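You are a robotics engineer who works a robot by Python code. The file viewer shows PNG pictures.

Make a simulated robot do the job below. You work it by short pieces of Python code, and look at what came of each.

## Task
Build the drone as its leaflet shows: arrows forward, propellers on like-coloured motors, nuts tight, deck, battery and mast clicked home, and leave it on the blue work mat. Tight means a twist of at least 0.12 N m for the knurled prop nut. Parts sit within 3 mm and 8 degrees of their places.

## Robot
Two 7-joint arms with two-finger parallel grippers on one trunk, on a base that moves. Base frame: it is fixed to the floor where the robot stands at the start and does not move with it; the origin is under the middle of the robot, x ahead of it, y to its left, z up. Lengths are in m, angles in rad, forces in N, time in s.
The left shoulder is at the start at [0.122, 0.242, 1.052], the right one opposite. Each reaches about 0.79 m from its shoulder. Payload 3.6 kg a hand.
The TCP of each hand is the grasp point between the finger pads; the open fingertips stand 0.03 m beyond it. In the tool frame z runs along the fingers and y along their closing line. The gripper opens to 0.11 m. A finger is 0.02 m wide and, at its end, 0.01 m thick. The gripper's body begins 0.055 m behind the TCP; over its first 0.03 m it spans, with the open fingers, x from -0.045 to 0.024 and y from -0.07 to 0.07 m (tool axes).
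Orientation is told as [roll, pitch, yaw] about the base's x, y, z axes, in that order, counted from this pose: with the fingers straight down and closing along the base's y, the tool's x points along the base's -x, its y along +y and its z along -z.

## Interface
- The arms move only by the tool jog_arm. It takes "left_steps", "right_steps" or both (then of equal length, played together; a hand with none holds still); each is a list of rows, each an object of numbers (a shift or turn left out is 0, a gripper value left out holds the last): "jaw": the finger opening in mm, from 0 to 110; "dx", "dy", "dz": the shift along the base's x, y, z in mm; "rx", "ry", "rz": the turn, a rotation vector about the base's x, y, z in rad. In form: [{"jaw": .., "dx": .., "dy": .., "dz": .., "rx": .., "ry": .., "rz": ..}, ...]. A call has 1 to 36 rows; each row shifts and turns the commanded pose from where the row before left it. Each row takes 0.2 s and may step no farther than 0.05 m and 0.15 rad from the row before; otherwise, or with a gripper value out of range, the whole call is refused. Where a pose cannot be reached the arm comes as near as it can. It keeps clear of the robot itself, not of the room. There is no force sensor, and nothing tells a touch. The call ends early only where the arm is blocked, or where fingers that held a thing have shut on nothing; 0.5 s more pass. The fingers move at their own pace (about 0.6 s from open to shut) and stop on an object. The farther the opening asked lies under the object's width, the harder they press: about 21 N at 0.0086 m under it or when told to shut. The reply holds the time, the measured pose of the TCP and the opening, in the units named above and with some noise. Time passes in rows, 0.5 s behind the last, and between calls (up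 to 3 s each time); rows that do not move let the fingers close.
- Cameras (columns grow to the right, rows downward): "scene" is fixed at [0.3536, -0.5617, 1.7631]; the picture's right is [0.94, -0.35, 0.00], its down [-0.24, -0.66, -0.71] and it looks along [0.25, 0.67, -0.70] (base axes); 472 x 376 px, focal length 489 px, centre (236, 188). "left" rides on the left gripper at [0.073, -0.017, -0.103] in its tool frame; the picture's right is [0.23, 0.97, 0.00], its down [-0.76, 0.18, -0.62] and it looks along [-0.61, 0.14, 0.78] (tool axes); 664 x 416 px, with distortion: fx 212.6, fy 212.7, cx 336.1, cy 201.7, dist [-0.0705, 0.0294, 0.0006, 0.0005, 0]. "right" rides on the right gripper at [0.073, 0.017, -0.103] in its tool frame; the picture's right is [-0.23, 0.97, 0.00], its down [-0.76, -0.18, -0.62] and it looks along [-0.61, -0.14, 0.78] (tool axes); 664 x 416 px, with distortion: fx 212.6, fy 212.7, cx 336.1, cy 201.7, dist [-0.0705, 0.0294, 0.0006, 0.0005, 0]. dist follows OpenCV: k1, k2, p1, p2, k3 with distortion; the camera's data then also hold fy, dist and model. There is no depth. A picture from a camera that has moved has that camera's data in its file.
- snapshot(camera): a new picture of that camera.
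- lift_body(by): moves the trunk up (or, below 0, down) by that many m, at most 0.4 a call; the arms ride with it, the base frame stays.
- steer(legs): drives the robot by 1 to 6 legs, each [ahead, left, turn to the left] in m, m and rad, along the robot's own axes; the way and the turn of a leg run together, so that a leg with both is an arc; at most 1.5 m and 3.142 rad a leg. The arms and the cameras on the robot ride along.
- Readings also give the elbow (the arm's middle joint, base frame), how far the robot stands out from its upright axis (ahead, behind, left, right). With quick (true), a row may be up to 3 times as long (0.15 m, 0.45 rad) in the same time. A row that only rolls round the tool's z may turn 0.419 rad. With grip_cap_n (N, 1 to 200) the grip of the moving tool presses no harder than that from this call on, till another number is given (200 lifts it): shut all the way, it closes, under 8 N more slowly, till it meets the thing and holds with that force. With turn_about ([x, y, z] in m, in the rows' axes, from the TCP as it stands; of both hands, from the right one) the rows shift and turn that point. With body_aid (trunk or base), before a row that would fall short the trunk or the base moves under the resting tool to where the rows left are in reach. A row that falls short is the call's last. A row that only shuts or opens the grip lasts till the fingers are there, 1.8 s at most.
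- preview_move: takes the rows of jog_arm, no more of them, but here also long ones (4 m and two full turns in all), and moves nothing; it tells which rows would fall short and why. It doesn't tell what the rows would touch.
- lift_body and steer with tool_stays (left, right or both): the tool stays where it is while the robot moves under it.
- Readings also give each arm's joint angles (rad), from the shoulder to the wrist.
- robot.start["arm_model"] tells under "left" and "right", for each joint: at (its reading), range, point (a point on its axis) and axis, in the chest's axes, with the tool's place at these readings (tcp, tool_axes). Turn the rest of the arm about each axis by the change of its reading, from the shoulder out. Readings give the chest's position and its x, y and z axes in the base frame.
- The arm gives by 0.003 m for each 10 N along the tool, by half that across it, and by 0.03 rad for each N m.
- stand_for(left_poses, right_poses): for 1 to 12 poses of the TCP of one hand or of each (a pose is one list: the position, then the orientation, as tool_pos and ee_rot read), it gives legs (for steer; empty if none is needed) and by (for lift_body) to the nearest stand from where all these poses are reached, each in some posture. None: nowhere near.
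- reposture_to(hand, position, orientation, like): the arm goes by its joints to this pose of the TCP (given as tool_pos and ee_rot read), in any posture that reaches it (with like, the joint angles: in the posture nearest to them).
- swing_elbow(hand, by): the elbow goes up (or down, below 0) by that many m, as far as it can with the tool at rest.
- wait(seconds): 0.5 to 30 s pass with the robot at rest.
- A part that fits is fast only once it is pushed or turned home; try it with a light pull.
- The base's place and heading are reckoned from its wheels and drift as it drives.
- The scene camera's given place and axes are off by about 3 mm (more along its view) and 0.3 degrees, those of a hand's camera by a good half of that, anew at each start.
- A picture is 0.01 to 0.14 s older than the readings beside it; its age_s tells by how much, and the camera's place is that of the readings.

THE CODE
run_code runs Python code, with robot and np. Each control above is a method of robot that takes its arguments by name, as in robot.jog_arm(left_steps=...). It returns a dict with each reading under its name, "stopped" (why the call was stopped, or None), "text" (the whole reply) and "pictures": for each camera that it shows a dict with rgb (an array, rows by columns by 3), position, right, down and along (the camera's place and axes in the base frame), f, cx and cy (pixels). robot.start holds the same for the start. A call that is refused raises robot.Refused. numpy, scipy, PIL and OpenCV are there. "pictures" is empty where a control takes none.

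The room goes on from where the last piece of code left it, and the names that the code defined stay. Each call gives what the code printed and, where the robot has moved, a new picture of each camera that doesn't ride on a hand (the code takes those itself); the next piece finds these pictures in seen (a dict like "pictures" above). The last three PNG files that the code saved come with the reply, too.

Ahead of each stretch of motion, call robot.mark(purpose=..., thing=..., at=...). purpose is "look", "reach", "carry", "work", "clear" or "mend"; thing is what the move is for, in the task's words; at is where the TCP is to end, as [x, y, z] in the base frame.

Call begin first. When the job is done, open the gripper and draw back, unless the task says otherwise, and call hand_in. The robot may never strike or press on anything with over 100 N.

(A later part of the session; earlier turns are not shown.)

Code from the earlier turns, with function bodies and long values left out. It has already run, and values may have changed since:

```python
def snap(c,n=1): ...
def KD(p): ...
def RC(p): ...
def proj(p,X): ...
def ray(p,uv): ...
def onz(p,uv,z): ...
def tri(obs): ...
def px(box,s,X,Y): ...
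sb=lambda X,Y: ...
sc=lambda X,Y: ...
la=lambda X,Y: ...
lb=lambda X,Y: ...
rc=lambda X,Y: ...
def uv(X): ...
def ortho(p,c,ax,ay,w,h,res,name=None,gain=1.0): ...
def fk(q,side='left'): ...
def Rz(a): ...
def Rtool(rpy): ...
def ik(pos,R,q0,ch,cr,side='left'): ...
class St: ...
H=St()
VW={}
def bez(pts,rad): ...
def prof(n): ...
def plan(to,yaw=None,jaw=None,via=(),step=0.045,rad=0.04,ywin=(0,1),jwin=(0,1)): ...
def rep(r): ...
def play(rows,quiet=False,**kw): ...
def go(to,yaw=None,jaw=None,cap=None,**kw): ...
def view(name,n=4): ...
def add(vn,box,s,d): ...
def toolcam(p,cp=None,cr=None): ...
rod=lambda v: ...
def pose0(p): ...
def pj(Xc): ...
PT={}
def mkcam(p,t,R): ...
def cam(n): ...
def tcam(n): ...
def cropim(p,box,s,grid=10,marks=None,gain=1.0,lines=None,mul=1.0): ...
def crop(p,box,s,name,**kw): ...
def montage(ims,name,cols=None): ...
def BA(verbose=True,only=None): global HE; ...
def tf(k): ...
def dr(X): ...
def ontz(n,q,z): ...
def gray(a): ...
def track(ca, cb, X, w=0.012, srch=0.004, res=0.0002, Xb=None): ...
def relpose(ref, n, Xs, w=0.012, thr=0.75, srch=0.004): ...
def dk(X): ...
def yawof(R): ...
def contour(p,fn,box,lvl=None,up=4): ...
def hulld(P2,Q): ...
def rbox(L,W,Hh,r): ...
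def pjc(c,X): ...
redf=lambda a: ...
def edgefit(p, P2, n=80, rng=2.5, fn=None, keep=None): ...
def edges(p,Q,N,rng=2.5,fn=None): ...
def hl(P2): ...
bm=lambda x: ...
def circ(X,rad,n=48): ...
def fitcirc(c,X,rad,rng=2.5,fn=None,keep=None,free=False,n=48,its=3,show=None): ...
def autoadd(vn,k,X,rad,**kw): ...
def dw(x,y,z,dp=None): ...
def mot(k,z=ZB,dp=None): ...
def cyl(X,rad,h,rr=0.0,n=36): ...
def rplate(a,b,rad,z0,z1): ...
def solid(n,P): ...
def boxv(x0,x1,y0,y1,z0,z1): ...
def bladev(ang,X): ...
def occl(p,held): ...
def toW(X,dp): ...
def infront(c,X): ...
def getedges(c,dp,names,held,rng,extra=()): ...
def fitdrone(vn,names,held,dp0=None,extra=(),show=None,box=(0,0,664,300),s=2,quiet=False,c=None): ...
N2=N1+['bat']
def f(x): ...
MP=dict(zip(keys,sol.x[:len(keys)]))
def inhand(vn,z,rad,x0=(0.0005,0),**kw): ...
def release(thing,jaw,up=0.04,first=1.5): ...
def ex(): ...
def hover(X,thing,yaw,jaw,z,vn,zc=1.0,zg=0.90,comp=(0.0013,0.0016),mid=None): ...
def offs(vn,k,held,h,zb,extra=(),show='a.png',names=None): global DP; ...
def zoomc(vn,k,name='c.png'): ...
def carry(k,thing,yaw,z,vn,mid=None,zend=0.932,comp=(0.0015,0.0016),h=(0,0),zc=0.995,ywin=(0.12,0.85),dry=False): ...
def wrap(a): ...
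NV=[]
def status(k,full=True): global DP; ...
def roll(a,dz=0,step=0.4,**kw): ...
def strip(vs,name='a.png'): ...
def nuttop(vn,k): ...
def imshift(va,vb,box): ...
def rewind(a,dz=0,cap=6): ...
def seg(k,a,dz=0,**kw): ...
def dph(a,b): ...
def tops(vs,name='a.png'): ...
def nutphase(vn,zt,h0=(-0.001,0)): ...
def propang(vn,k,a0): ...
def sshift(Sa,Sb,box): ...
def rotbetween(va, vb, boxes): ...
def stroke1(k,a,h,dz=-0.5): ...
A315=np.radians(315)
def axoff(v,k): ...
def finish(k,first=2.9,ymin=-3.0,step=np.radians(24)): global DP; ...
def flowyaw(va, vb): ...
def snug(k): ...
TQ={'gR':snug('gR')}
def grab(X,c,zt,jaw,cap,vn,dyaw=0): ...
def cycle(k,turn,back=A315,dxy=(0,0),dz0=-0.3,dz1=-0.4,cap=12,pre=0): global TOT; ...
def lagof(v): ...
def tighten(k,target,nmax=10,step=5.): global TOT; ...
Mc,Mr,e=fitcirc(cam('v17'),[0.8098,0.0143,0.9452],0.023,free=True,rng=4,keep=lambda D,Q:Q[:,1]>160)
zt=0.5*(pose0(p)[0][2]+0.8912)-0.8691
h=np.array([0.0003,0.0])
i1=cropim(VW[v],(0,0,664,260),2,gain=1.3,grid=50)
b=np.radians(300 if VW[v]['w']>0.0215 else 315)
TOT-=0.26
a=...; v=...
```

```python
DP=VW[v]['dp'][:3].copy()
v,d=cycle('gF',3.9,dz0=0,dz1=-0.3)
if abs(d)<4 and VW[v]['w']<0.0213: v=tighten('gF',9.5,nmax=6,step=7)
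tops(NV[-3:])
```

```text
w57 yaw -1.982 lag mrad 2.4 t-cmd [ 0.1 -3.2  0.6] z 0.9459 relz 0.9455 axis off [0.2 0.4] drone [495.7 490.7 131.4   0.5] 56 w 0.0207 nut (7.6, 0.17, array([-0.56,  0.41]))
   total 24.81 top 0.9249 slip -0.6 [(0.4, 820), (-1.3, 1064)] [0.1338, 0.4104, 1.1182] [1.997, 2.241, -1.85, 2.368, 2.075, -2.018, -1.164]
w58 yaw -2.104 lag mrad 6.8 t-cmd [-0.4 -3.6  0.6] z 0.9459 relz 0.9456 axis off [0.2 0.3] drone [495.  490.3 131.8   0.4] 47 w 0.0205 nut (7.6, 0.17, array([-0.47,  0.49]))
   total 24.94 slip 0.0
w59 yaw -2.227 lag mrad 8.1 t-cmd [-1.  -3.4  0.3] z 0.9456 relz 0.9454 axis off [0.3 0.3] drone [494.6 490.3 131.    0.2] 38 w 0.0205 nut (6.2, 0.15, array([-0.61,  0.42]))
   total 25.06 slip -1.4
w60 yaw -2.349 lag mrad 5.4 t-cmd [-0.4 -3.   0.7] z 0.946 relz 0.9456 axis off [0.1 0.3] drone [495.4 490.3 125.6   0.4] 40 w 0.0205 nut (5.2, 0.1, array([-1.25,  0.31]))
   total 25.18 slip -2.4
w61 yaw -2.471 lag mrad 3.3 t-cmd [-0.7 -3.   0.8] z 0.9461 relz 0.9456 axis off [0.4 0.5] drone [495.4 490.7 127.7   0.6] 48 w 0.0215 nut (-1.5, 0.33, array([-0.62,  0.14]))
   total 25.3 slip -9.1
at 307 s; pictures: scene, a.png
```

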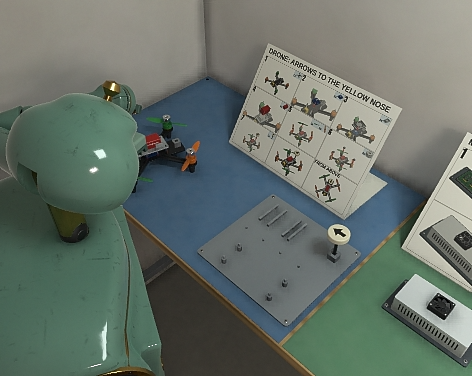

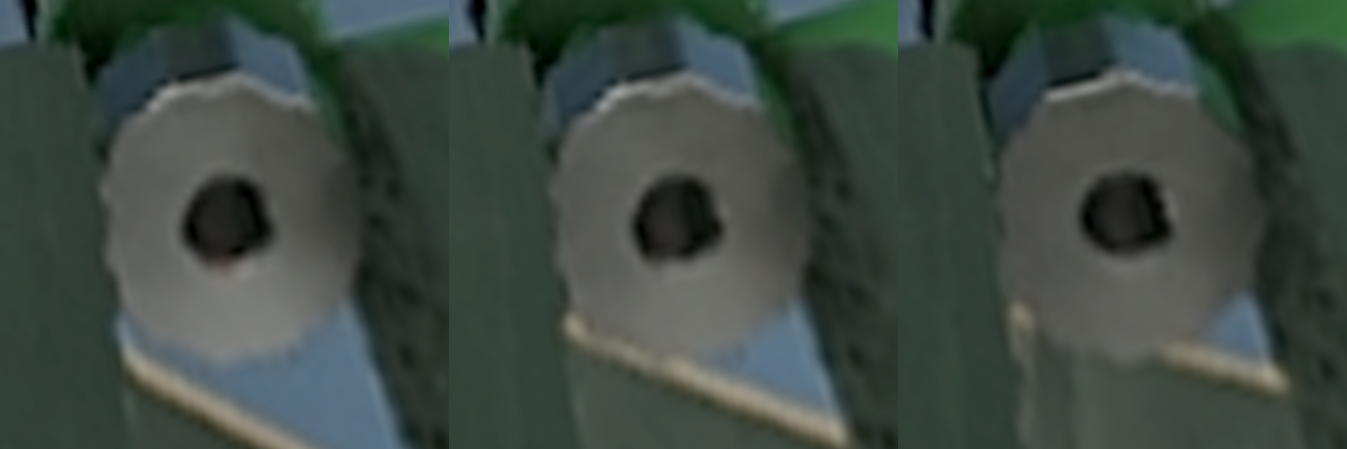

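```python
va=NV[-1];robot.mark(purpose='clear',thing='prop nut',at=list(H.p+[0,0,0.04]))
play([dict(jaw=31)],quiet=True);vb=status('gF');TQ['gF']=flowyaw(va,vb)
ims=[]
for vn,b in [('v18',(200,105,260,165)),('v2',(298,185,358,245)),('v44',(436,182,496,242)),('v17',(215,90,275,150)),('v1',(205,120,265,180)),('v0',(135,120,195,180))]:
    cc=cam(vn);sq=lambda z,hs:pjc(cc,np.array([[i*hs,j*hs,0] for i,j in [(1,1),(1,-1),(-1,-1),(-1,1),(1,1)]])@Rz(np.radians(24.5)).T+[Mc[0],Mc[1],z])
    ims.append(cropim(VW[vn],b,8,gain=2.0,lines=[sq(0.869,0.0045)]))
montage(ims,'a.png',3)
for k in ['mtip','mw1','mw2','mt1','mt2']: print(k,PT[k])
```

```text
w62 yaw -2.471 lag mrad 3.1 t-cmd [-0.9 -3.   0.6] z 0.9459 relz 0.9459 axis off [-0.1  1.3] drone [494.6 491.6 129.   -0. ] 47 w 0.0311 nut (-1.7, 0.24, array([-0.03, -0.81]))
hand change mm/mrad [ 0.4 -0.9  0.3  1.1 -1.8 -1.2] 29 -> torque 0.04
mtip [0.8032 0.0294 0.9452]
mw1 [0.7976 0.0084 0.9454]
mw2 [0.8227 0.0198 0.9452]
mt1 [ 0.8122 -0.0022  0.945 ]
mt2 [0.8208 0.0018 0.9456]
at 308 s; pictures: scene, a.png
```

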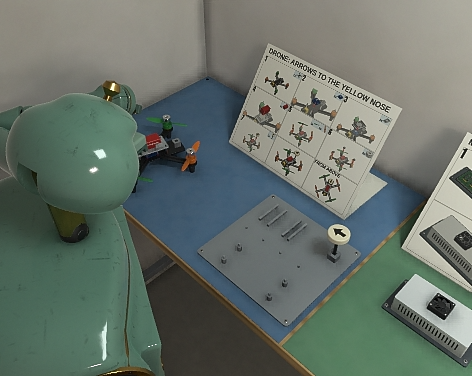

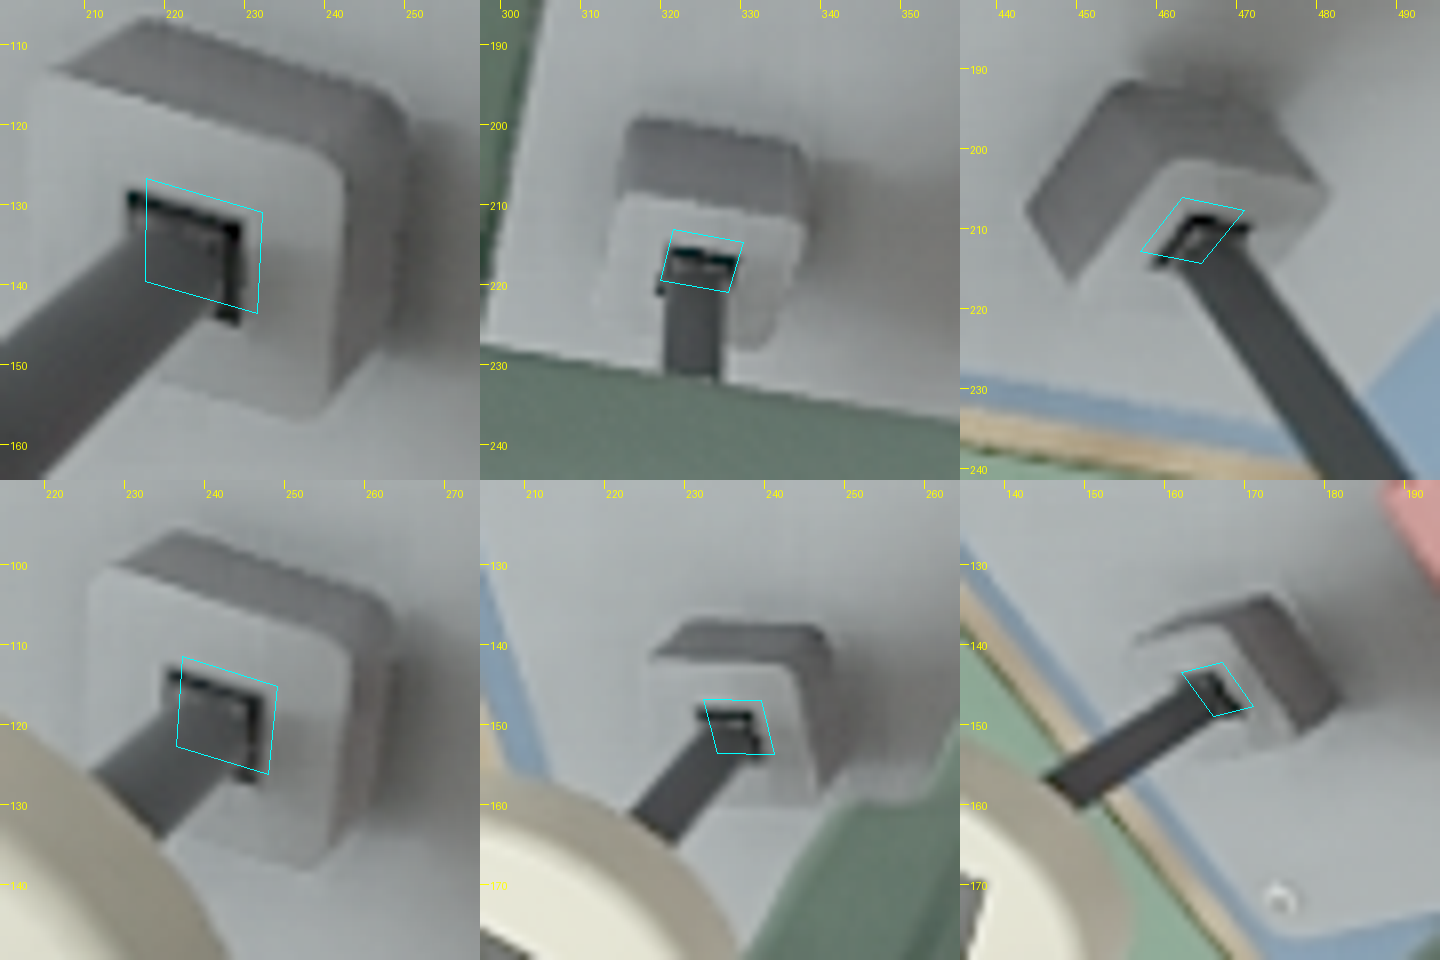

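```python
Xh,e=tri([(cam('v18'),px((200,105),8,183,258)),(cam('v2'),px((298,185),8,697-480,276)),(cam('v44'),px((436,182),8,1202-960,248)),(cam('v17'),px((215,90),8,213,726-480))]);print(Xh,e)
play([dict(dz=10),dict(dz=17),dict(dz=13)],quiet=True);p=view('v70');i1=cropim(p,(270,80,420,230),5,gain=1.4)
DP=np.array([0.495,0.4909,0.129]);dp,E,c=fitdrone('v70',N2,None,extra=ex())
MA=np.radians(114.4)
p=hover(Mc,'mast',MA-np.pi,62,0.988,'v71',zc=1.035,zg=0.937,comp=(0.001,0.0016),mid=[0.58,0.27,1.03])
c=cam('v71');X,rad,e=fitcirc(c,Mc,0.0238,free=True,rng=4,keep=lambda D,Q:Q[:,1]>150);print(X,rad,e,(X-c['t'])*1000,H.r['left_elbow'])
montage([i1,cropim(p,(270,80,420,230),5,lines=[hl(pjc(c,circ(X,rad)))],marks=pjc(c,np.array([PT[k] for k in ['mtip','mw1','mw2','mt1','mt2']])),gain=1.0)],'a.png')
```

```text
[0.8094 0.0146 0.8716] [array([0.1, 0.3]), array([ 0., -0.]), array([-0.1,  0. ]), array([-0.1, -0.1])]
v70 drone [491.7 492.6 154.7  -1.6] med 0.26 {'gF': 21, 'nose': 33}
t 312.4 stop None cmd [0.8101 0.0166 0.988 ] -1.145 err mm [-1.  -1.8  0.4] rot [-0.005, -0.001, -1.146] w 0.0624 q [1.717, 0.319, -1.529, 1.19, 2.19, -1.957, 0.365]
[0.8093 0.0149 0.9452] 0.02428760687450207 0.06558538031969904 [ -0.4984   1.0244 -42.9738] [0.6019, 0.2187, 1.1715]
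at 312 s; pictures: scene, a.png
```

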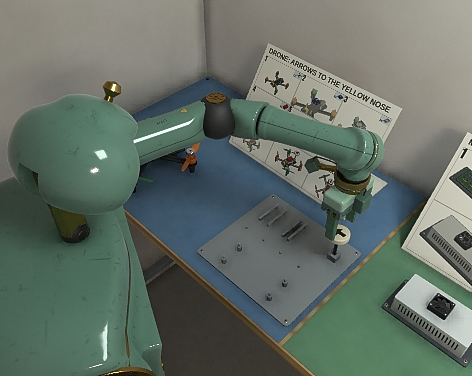

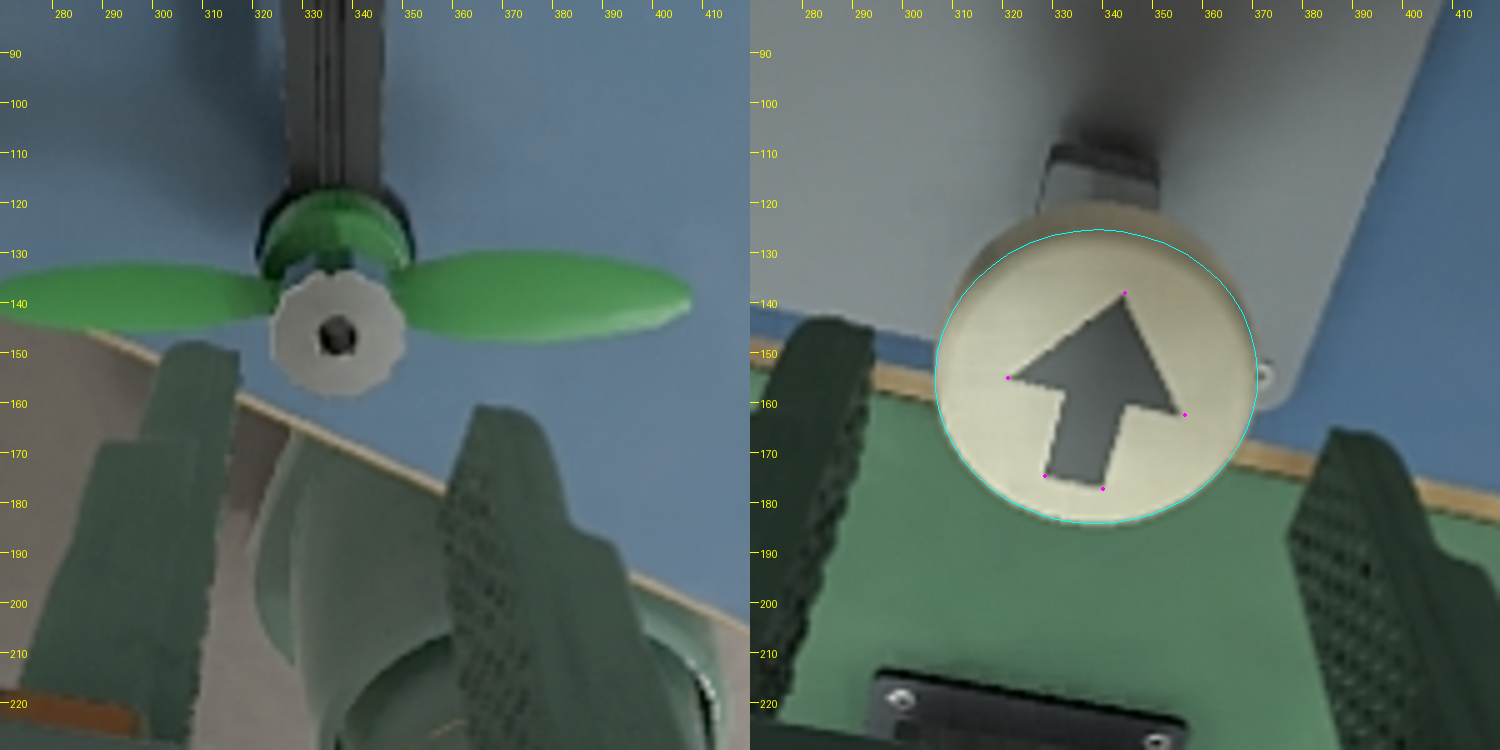

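```python
p=view('v71b');c=cam('v71b')
crop(p,(130,100,560,416),2,'a.png',lines=[],gain=1.0)
print(c['t'],X-c['t'])
Xs=dw(0.078,0,0.9008,DP);print(Xs,DP)
P0=H.p.copy()
rows=plan(np.array([Xs[0],Xs[1],0.966]),yaw=0.129,via=[[H.p[0],H.p[1],1.04],[Xs[0],Xs[1],1.06]],ywin=(0.12,0.85),rad=0.05)
print(len(rows),robot.preview_move(left_steps=rows)['text'])
s=snap('scene',3);crop(s,(0,0,472,376),2,'b.png')
```

```text
[0.8098 0.0139 0.9882] [-0.0005  0.001  -0.043 ]
[0.5724 0.5009 0.9008] [0.495  0.4909 0.129 ]
17 every row is in reach
at 312 s; pictures: scene, a.png, b.png
```

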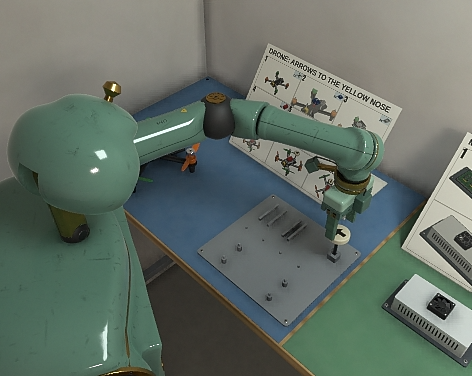

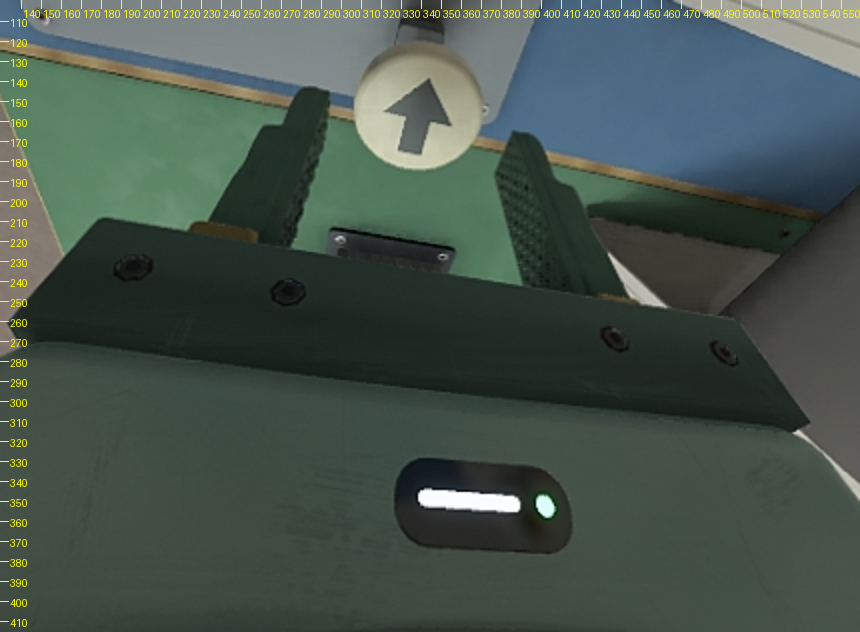

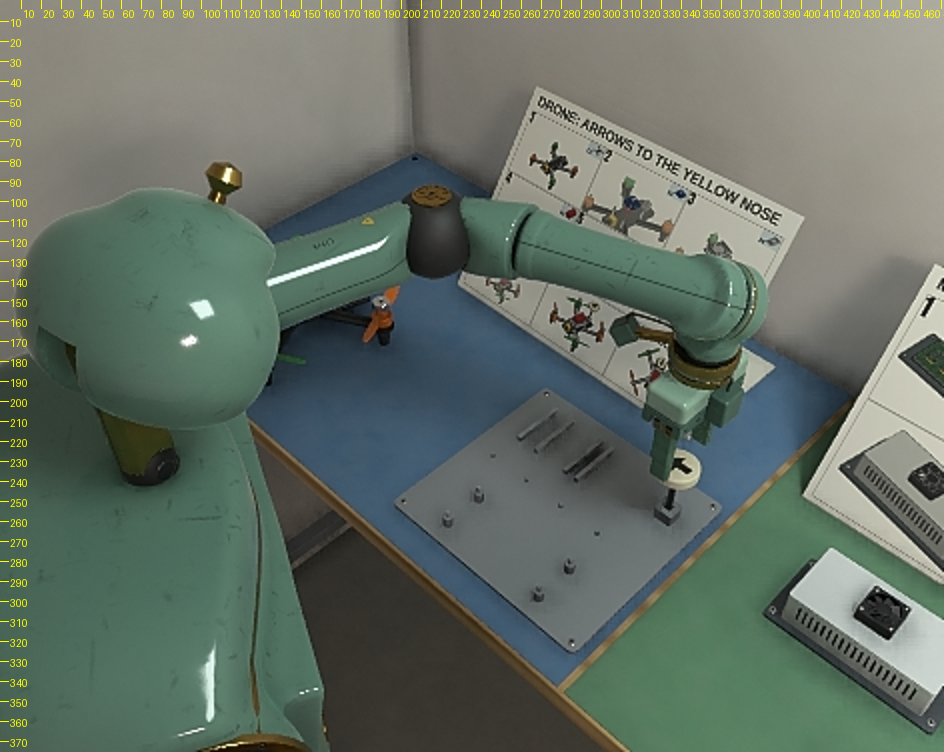

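```python
robot.mark(purpose='reach',thing='mast',at=[X[0],X[1],0.937])
p=grab(X,c,0.937,58,200,'v72')
crop(p,(200,100,480,300),3,'a.png')
Xh=inhand('v72',-0.008,0.0242)
```

```text
t 314.5 stop None cmd [0.8097 0.0174 0.9368] -1.145 err mm [ 0.6 -1.8  0.1] rot [-0.003, -0.003, -1.146] w 0.0484 q [1.62, 0.319, -1.531, 1.183, 2.066, -1.861, 0.311]
in hand [ 1.5111 -0.2105 -8.    ] 24.35 0.09
at 315 s; pictures: scene, a.png
```

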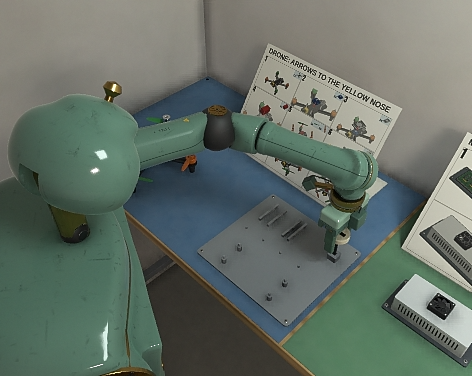

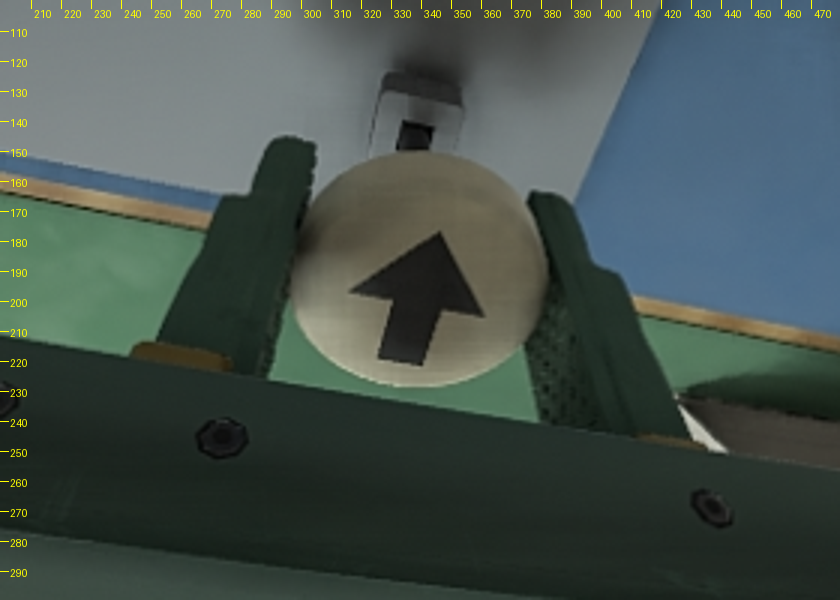

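```python
box=(200,100,480,300)
pts={'tip':(441,231),'l':(348,292),'r':(486,317),'bl':(376,360),'br':(422,367)}
T={k:ontz('v72',px(box,3,*v),-0.008) for k,v in pts.items()}
for k in T: print(k,T[k]*1000)
d=T['tip']-(T['bl']+T['br'])/2;print(np.degrees(np.arctan2(d[1],d[0])));d=T['r']-T['l'];print(np.degrees(np.arctan2(d[1],d[0]))-90)
tg=np.array([Xs[0]+.0015,Xs[1]+.0016,0.997])-Rtool([0,0,0.129])@np.array([0.001,0,0])
rows=plan(tg,yaw=0.129,via=[[H.p[0],H.p[1],1.045],[tg[0],tg[1],1.07]],ywin=(0.12,0.85),rad=0.05)
for w in rows: print({k:round(v,3) for k,v in w.items()})
crop(p,(310,110,370,160),12,'a.png',gain=1.6)
```

```text
tip [16.4019  0.0697 -8.    ]
l [ -0.4652 -13.4018  -8.    ]
r [-0.3624 13.5444 -8.    ]
bl [-16.3726  -4.8711  -8.    ]
br [-16.1458   4.7399  -8.    ]
0.23740420529924264
-0.21867931287297893
{'dx': 0.0, 'dy': 0.0, 'dz': 17.239, 'rz': 0.0}
{'dx': 0.0, 'dy': 0.0, 'dz': 34.478, 'rz': 0.0}
{'dx': -4.677, 'dy': 9.664, 'dz': 42.497, 'rz': 0.036}
{'dx': -17.555, 'dy': 36.274, 'dz': 16.327, 'rz': 0.114}
{'dx': -19.505, 'dy': 40.301, 'dz': 2.076, 'rz': 0.114}
{'dx': -19.505, 'dy': 40.301, 'dz': 2.076, 'rz': 0.114}
{'dx': -19.505, 'dy': 40.301, 'dz': 2.076, 'rz': 0.114}
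{'dx': -19.505, 'dy': 40.301, 'dz': 2.076, 'rz': 0.114}
{'dx': -19.505, 'dy': 40.301, 'dz': 2.076, 'rz': 0.114}
{'dx': -19.505, 'dy': 40.301, 'dz': 2.076, 'rz': 0.114}
{'dx': -19.505, 'dy': 40.301, 'dz': 2.076, 'rz': 0.114}
{'dx': -19.505, 'dy': 40.301, 'dz': 2.076, 'rz': 0.114}
{'dx': -19.505, 'dy': 40.301, 'dz': 2.076, 'rz': 0.114}
{'dx': -19.508, 'dy': 40.308, 'dz': 1.662, 'rz': 0.098}
{'dx': -16.357, 'dy': 33.797, 'dz': -19.375, 'rz': 0.0}
{'dx': -1.228, 'dy': 2.538, 'dz': -34.1, 'rz': 0.0}
{'dx': 0.0, 'dy': 0.0, 'dz': -17.239, 'rz': 0.0}
at 315 s; pictures: a.png
```

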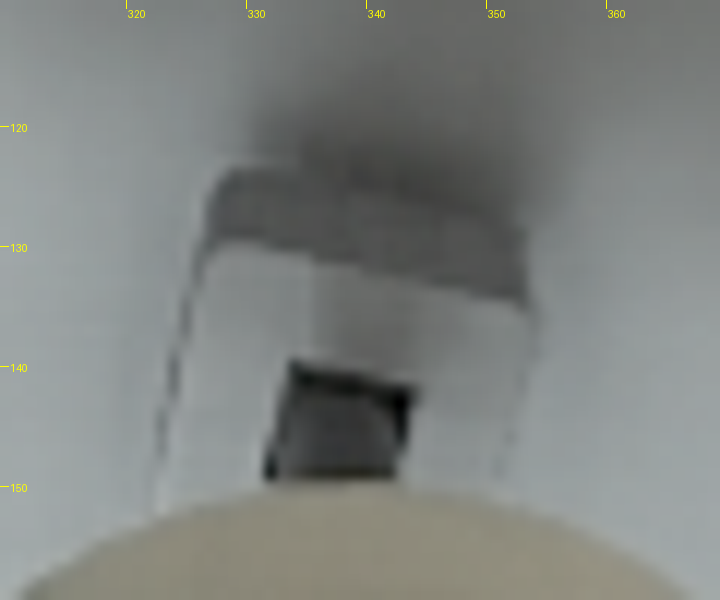

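```python
print([ontz('v72',q,0.0654)*1000 for q in [(333.2,139.0),(344.2,141.3)]])
p=carry(Xs,'mast',0.129,0.997,'v73',zend=0.967,zc=1.055)
c=cam('v73')
crop(p,(200,20,480,260),3,'a.png',gain=1.3)
crop(p,(305,100,375,160),12,'b.png',gain=2.0)
```

```text
[array([ 5.4447, -5.3313, 65.4   ]), array([ 5.5871,  3.9909, 65.4   ])]
t 318.4 stop None cmd [0.5739 0.5025 0.997 ] 0.129 err mm [-0.4 -3.1  0.2] rot [-0.003, -0.001, 0.131] w 0.0484 q [2.051, 1.705, -1.798, 1.662, 2.224, -2.044, 0.777]
at 318 s; pictures: scene, a.png, b.png
```

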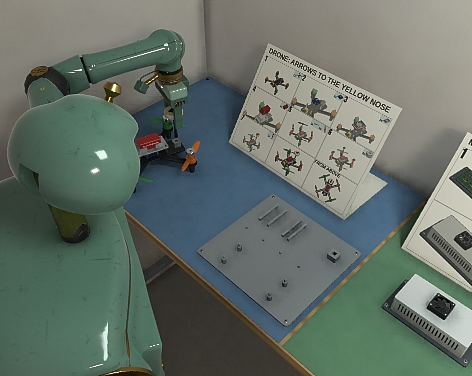

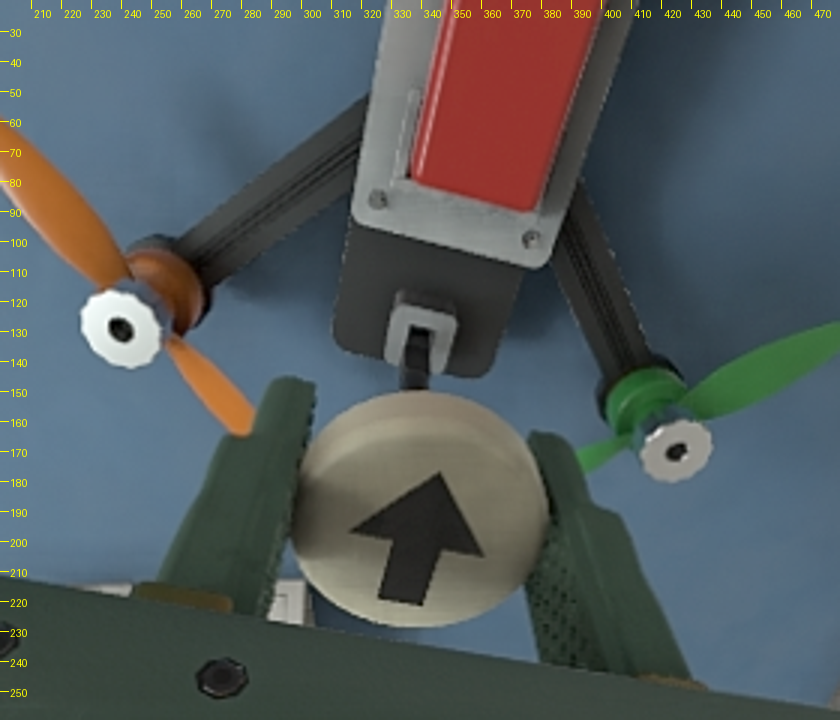

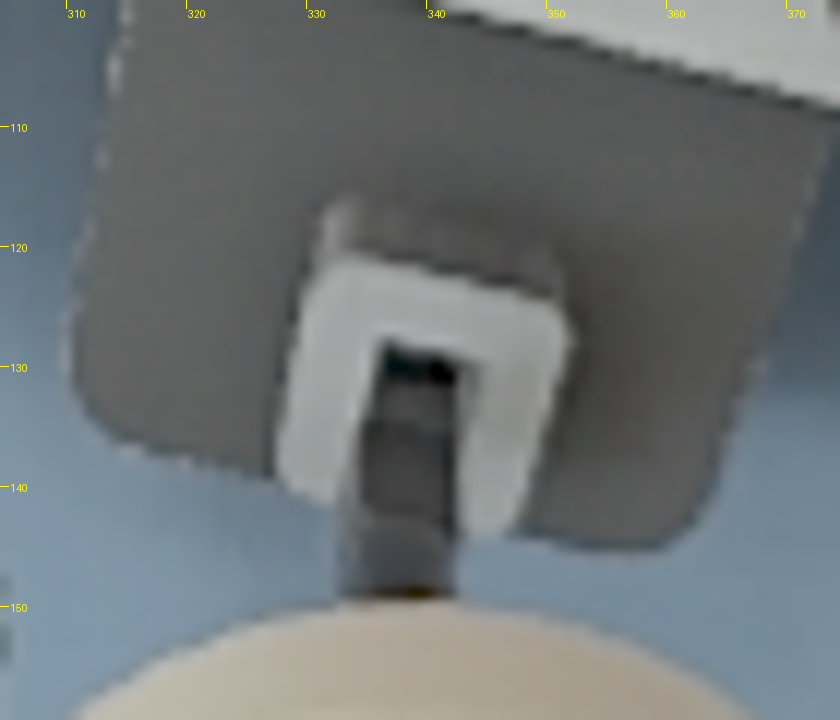

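```python
p=view('v73',10);c=cam('v73');tc=tcam('v73')
zt=c['t'][2]-0.9008;print(c['t'],zt)
def sq(cx,cy,z,h): return np.array([[cx+h,cy-h,z],[cx+h,cy+h,z],[cx-h,cy+h,z],[cx-h,cy-h,z],[cx+h,cy-h,z]])
box=(320,110,360,155)
crop(p,box,20,'a.png',gain=2.5)
for z in (0.082,zt): print(z,pjc(tc,sq(0,0,z,0.0035)).round(1).tolist())
print(pjc(tc,sq(0,0,zt,0.0105)).round(1).tolist())
s=snap('scene',8);crop(s,(145,100,205,165),12,'b.png',gain=1.6)
print(imshift('v72','v73',(310,170,365,222)))
```

```text
[0.5737 0.4988 0.9973] 0.09654630343393256
0.082 [[334.9, 134.3], [342.5, 136.0], [340.6, 143.1], [333.2, 141.5], [334.9, 134.3]]
0.09654630343393256 [[335.0, 128.6], [342.1, 130.2], [340.4, 137.1], [333.3, 135.5], [335.0, 128.6]]
[[329.3, 119.7], [351.2, 124.8], [345.5, 145.2], [324.8, 140.6], [329.3, 119.7]]
(array([-0.09,  0.39]), 0.884)
at 318 s; pictures: a.png, b.png
```

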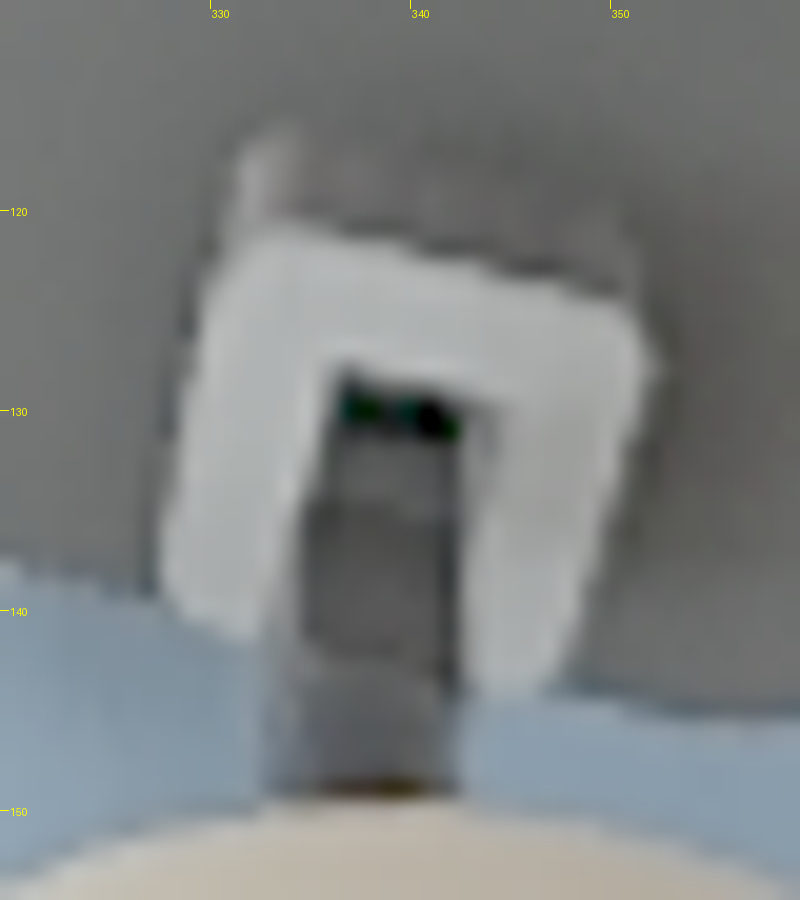

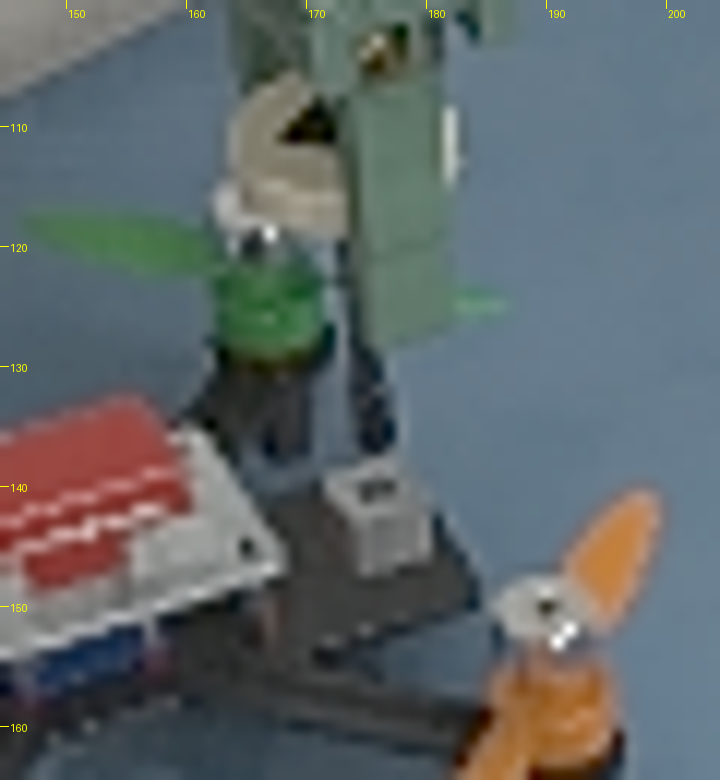

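```python
d=Rtool([0,0,H.yaw])@np.array([0,0.0016,0])
play([dict(dx=d[0]*700,dy=d[1]*700,dz=-7),dict(dx=d[0]*300,dy=d[1]*300,dz=-5.5)])
p=view('v74',10);c=cam('v74');tc=tcam('v74')
zt=c['t'][2]-0.9008;print(c['t'],zt)
crop(p,box,20,'a.png',gain=2.5,lines=[pjc(tc,sq(0,0,zt,0.0105)),pjc(tc,sq(0,0,0.082,0.0035))])
crop(p,box,20,'c.png',gain=2.5)
s=snap('scene',8);crop(s,(145,100,205,165),12,'b.png',gain=1.6)
```

```text
t 319.2 stop None cmd [0.5736 0.5041 0.9845] 0.129 err mm [-1.4 -2.3 -0.3] rot [-0.003, 0.001, 0.131] w 0.0484 q [2.032, 1.705, -1.822, 1.655, 2.19, -1.984, 0.74]
[0.5724 0.5014 0.9851] 0.08431196433619825
at 319 s; pictures: scene, a.png, c.png, b.png
```

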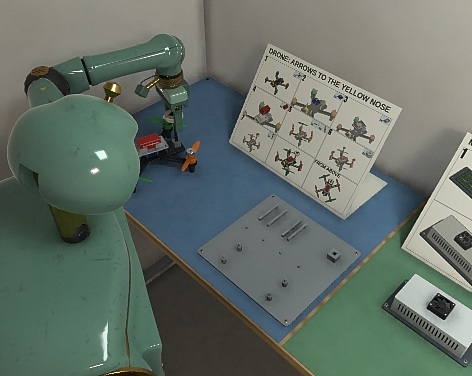

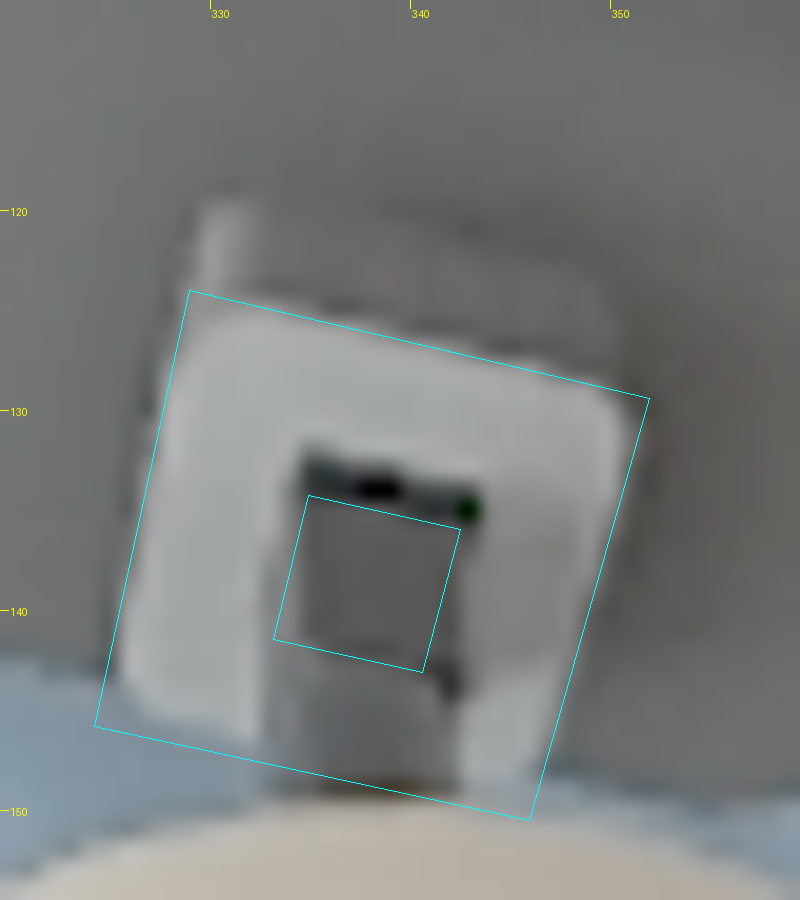

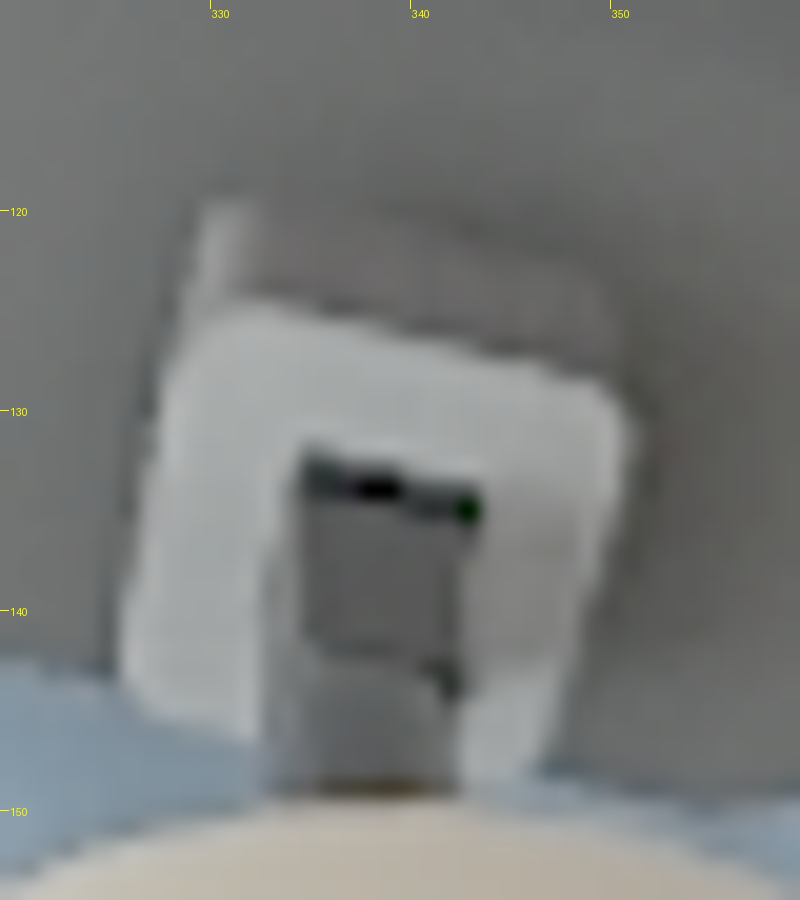

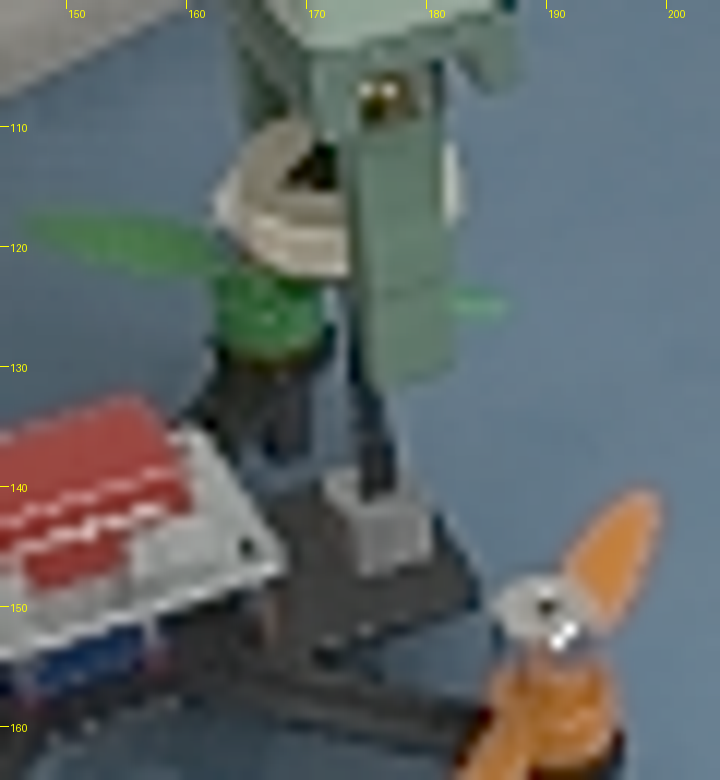

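```python
print(MP)
play([dict(dz=-3),dict(dz=-4.5),dict(dz=-4.5),dict(dz=-2)])
p=view('v75',10);c=cam('v75');tc=tcam('v75')
zt=c['t'][2]-0.9008;print(c['t'],zt)
print('disc',imshift('v74','v75',(310,170,365,222)))
crop(p,box,20,'a.png',gain=2.5,lines=[pjc(tc,sq(0,0,zt,0.0105))])
crop(p,(120,0,560,260),2,'c.png',gain=1.3)
s=snap('scene',8);crop(s,(145,100,205,165),12,'b.png',gain=1.6)
```

```text
{'m': np.float64(84.84951232255017), 'zb': np.float64(902.6238955023438), 'rb': np.float64(13.914942162773274), 'hb': np.float64(11.953377141649502), 's': np.float64(77.95672842011673), 'zs': np.float64(900.7983873309032), 'hs': np.float64(4.272794060774477), 'dl': np.float64(45.91926462938243), 'dwid': np.float64(28.09715747920118), 'zd': np.float64(911.5518512904085), 'dt': np.float64(2.2727580219550862), 'nx': np.float64(-63.34015694395939), 'nl': np.float64(18.68379301201662), 'nw': np.float64(24.008251216059723), 'nz': np.float64(907.1184066872896), 'nb': np.float64(884.7264674086971), 'bx': 0.1, 'by': 0.1, 'bz': 937.3, 'bl': 58.8, 'bw': 30.3}
t 320.3 stop None cmd [0.5736 0.5041 0.9705] 0.129 err mm [-0.7 -2.2  0.6] rot [-0.003, 0.001, 0.131] w 0.0484 q [2.012, 1.703, -1.848, 1.653, 2.155, -1.92, 0.705]
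[0.5725 0.5016 0.9708] 0.07004790651171167
disc (array([-0.03,  0.02]), 0.999)
at 320 s; pictures: scene, a.png, c.png, b.png
```

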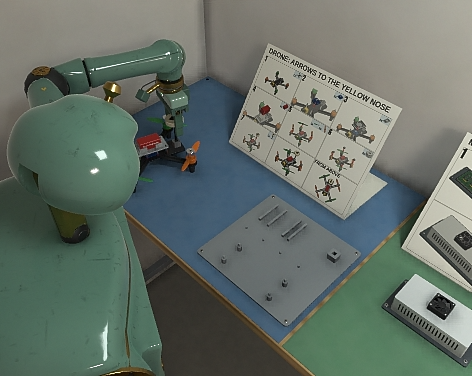

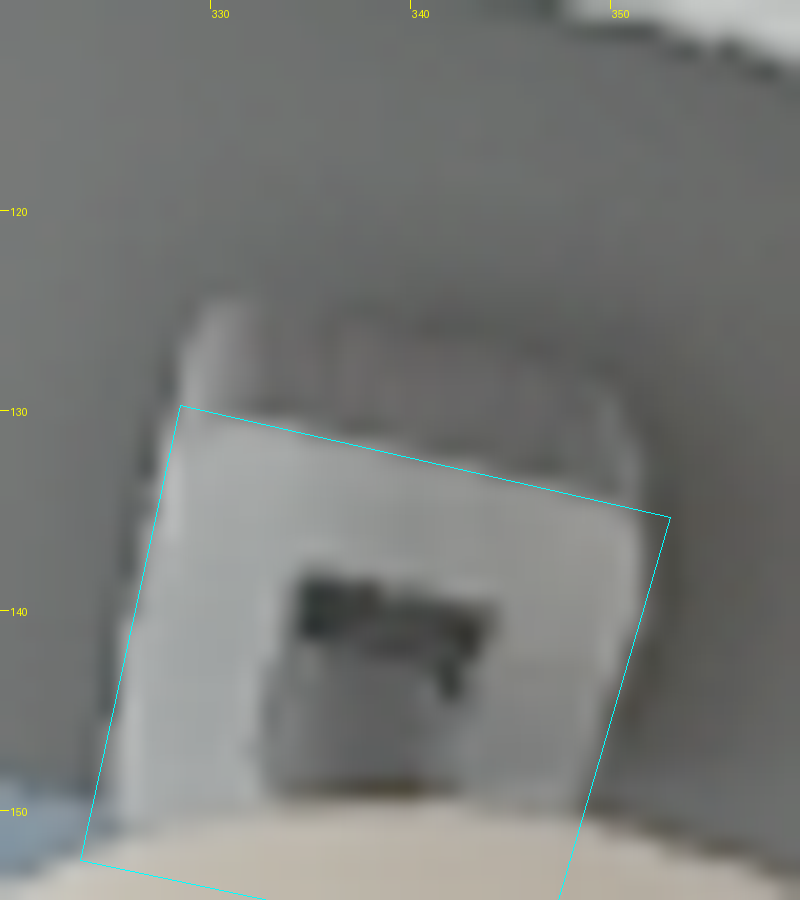

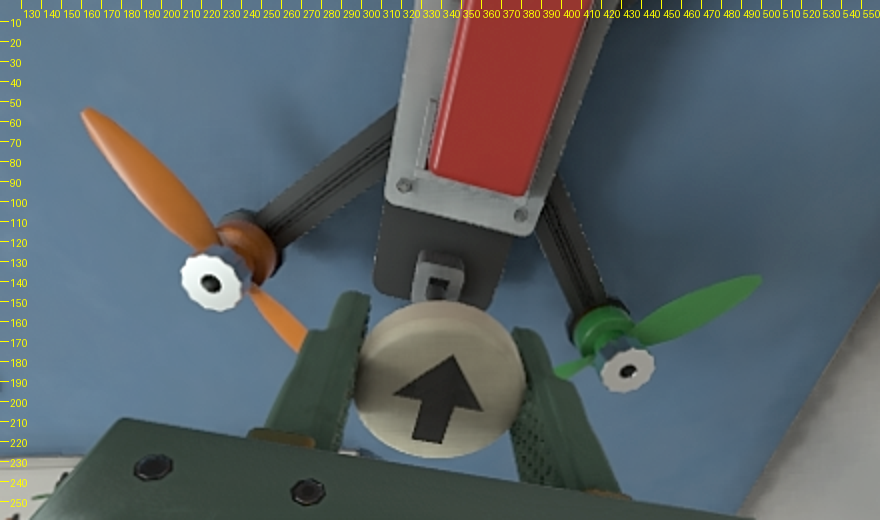

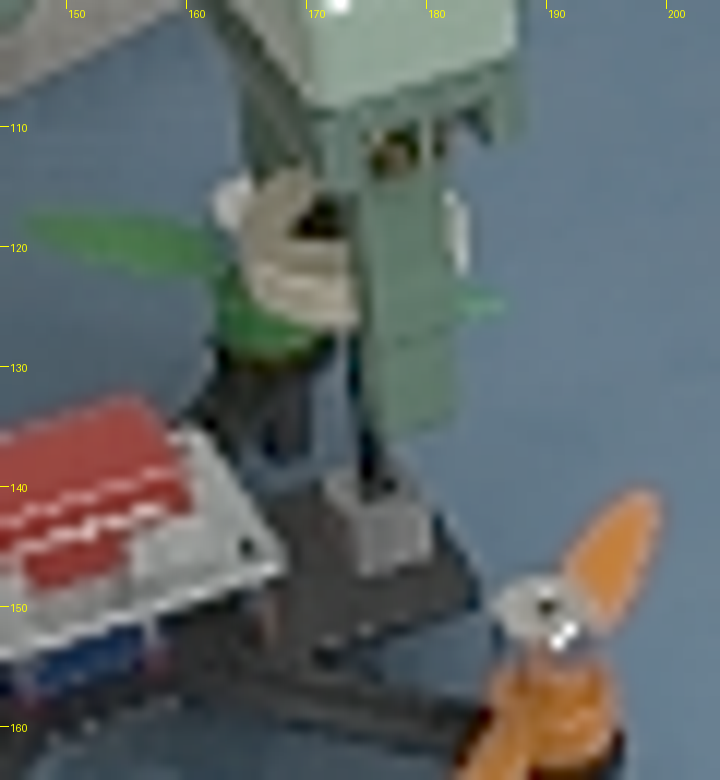

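```python
robot.mark(purpose='work',thing='mast',at=[Xs[0],Xs[1],0.966])
XT=[dw(0.0848,-0.0848,0.926,DP),dw(0.0848,0.0848,0.926,DP),dw(0.04,-0.022,0.9115,DP),dw(0.04,0.022,0.9115,DP),dw(0.029,-0.015,0.937,DP),dw(0.029,0.015,0.937,DP)]
play([dict(dz=-2.5),dict(dz=-2.5),dict(dz=-2),dict(dz=-1.5)])
p=view('v76',10);c=cam('v76');tc=tcam('v76')
print('disc',imshift('v74','v76',(310,170,365,222)))
for v in ('v74','v76'): relpose('v75',v,XT)
crop(p,box,20,'a.png',gain=2.5)
crop(p,(120,0,560,260),2,'c.png',gain=1.3)
s=snap('scene',8);crop(s,(145,100,205,165),12,'b.png',gain=1.6)
```

```text
t 321.2 stop None cmd [0.5736 0.5041 0.962 ] 0.129 err mm [-2.6 -1.5  6.2] rot [-0.001, -0.003, 0.131] w 0.0484 q [2.004, 1.705, -1.855, 1.651, 2.142, -1.894, 0.693]
disc (array([-0.  ,  0.04]), 0.998)
v74 vis t [0.5726 0.5016 0.9843] t-cmd [-1.  -2.6 -0.2] vis-read [ 0.2  0.2 -0.9 -0.1 -0.1  0.9] score [0.99, 0.94, 0.95, 0.91, 0.95, 0.93] rms 0.16000000000000003
v76 vis t [0.5721 0.5017 0.9673] t-cmd [-1.6 -2.5  5.3] vis-read [ 0.2 -0.1 -0.9 -0.2  0.1  0.8] score [0.99, 0.92, 0.96, 0.91, 0.94, 0.93] rms 0.12
at 321 s; pictures: scene, a.png, c.png, b.png
```

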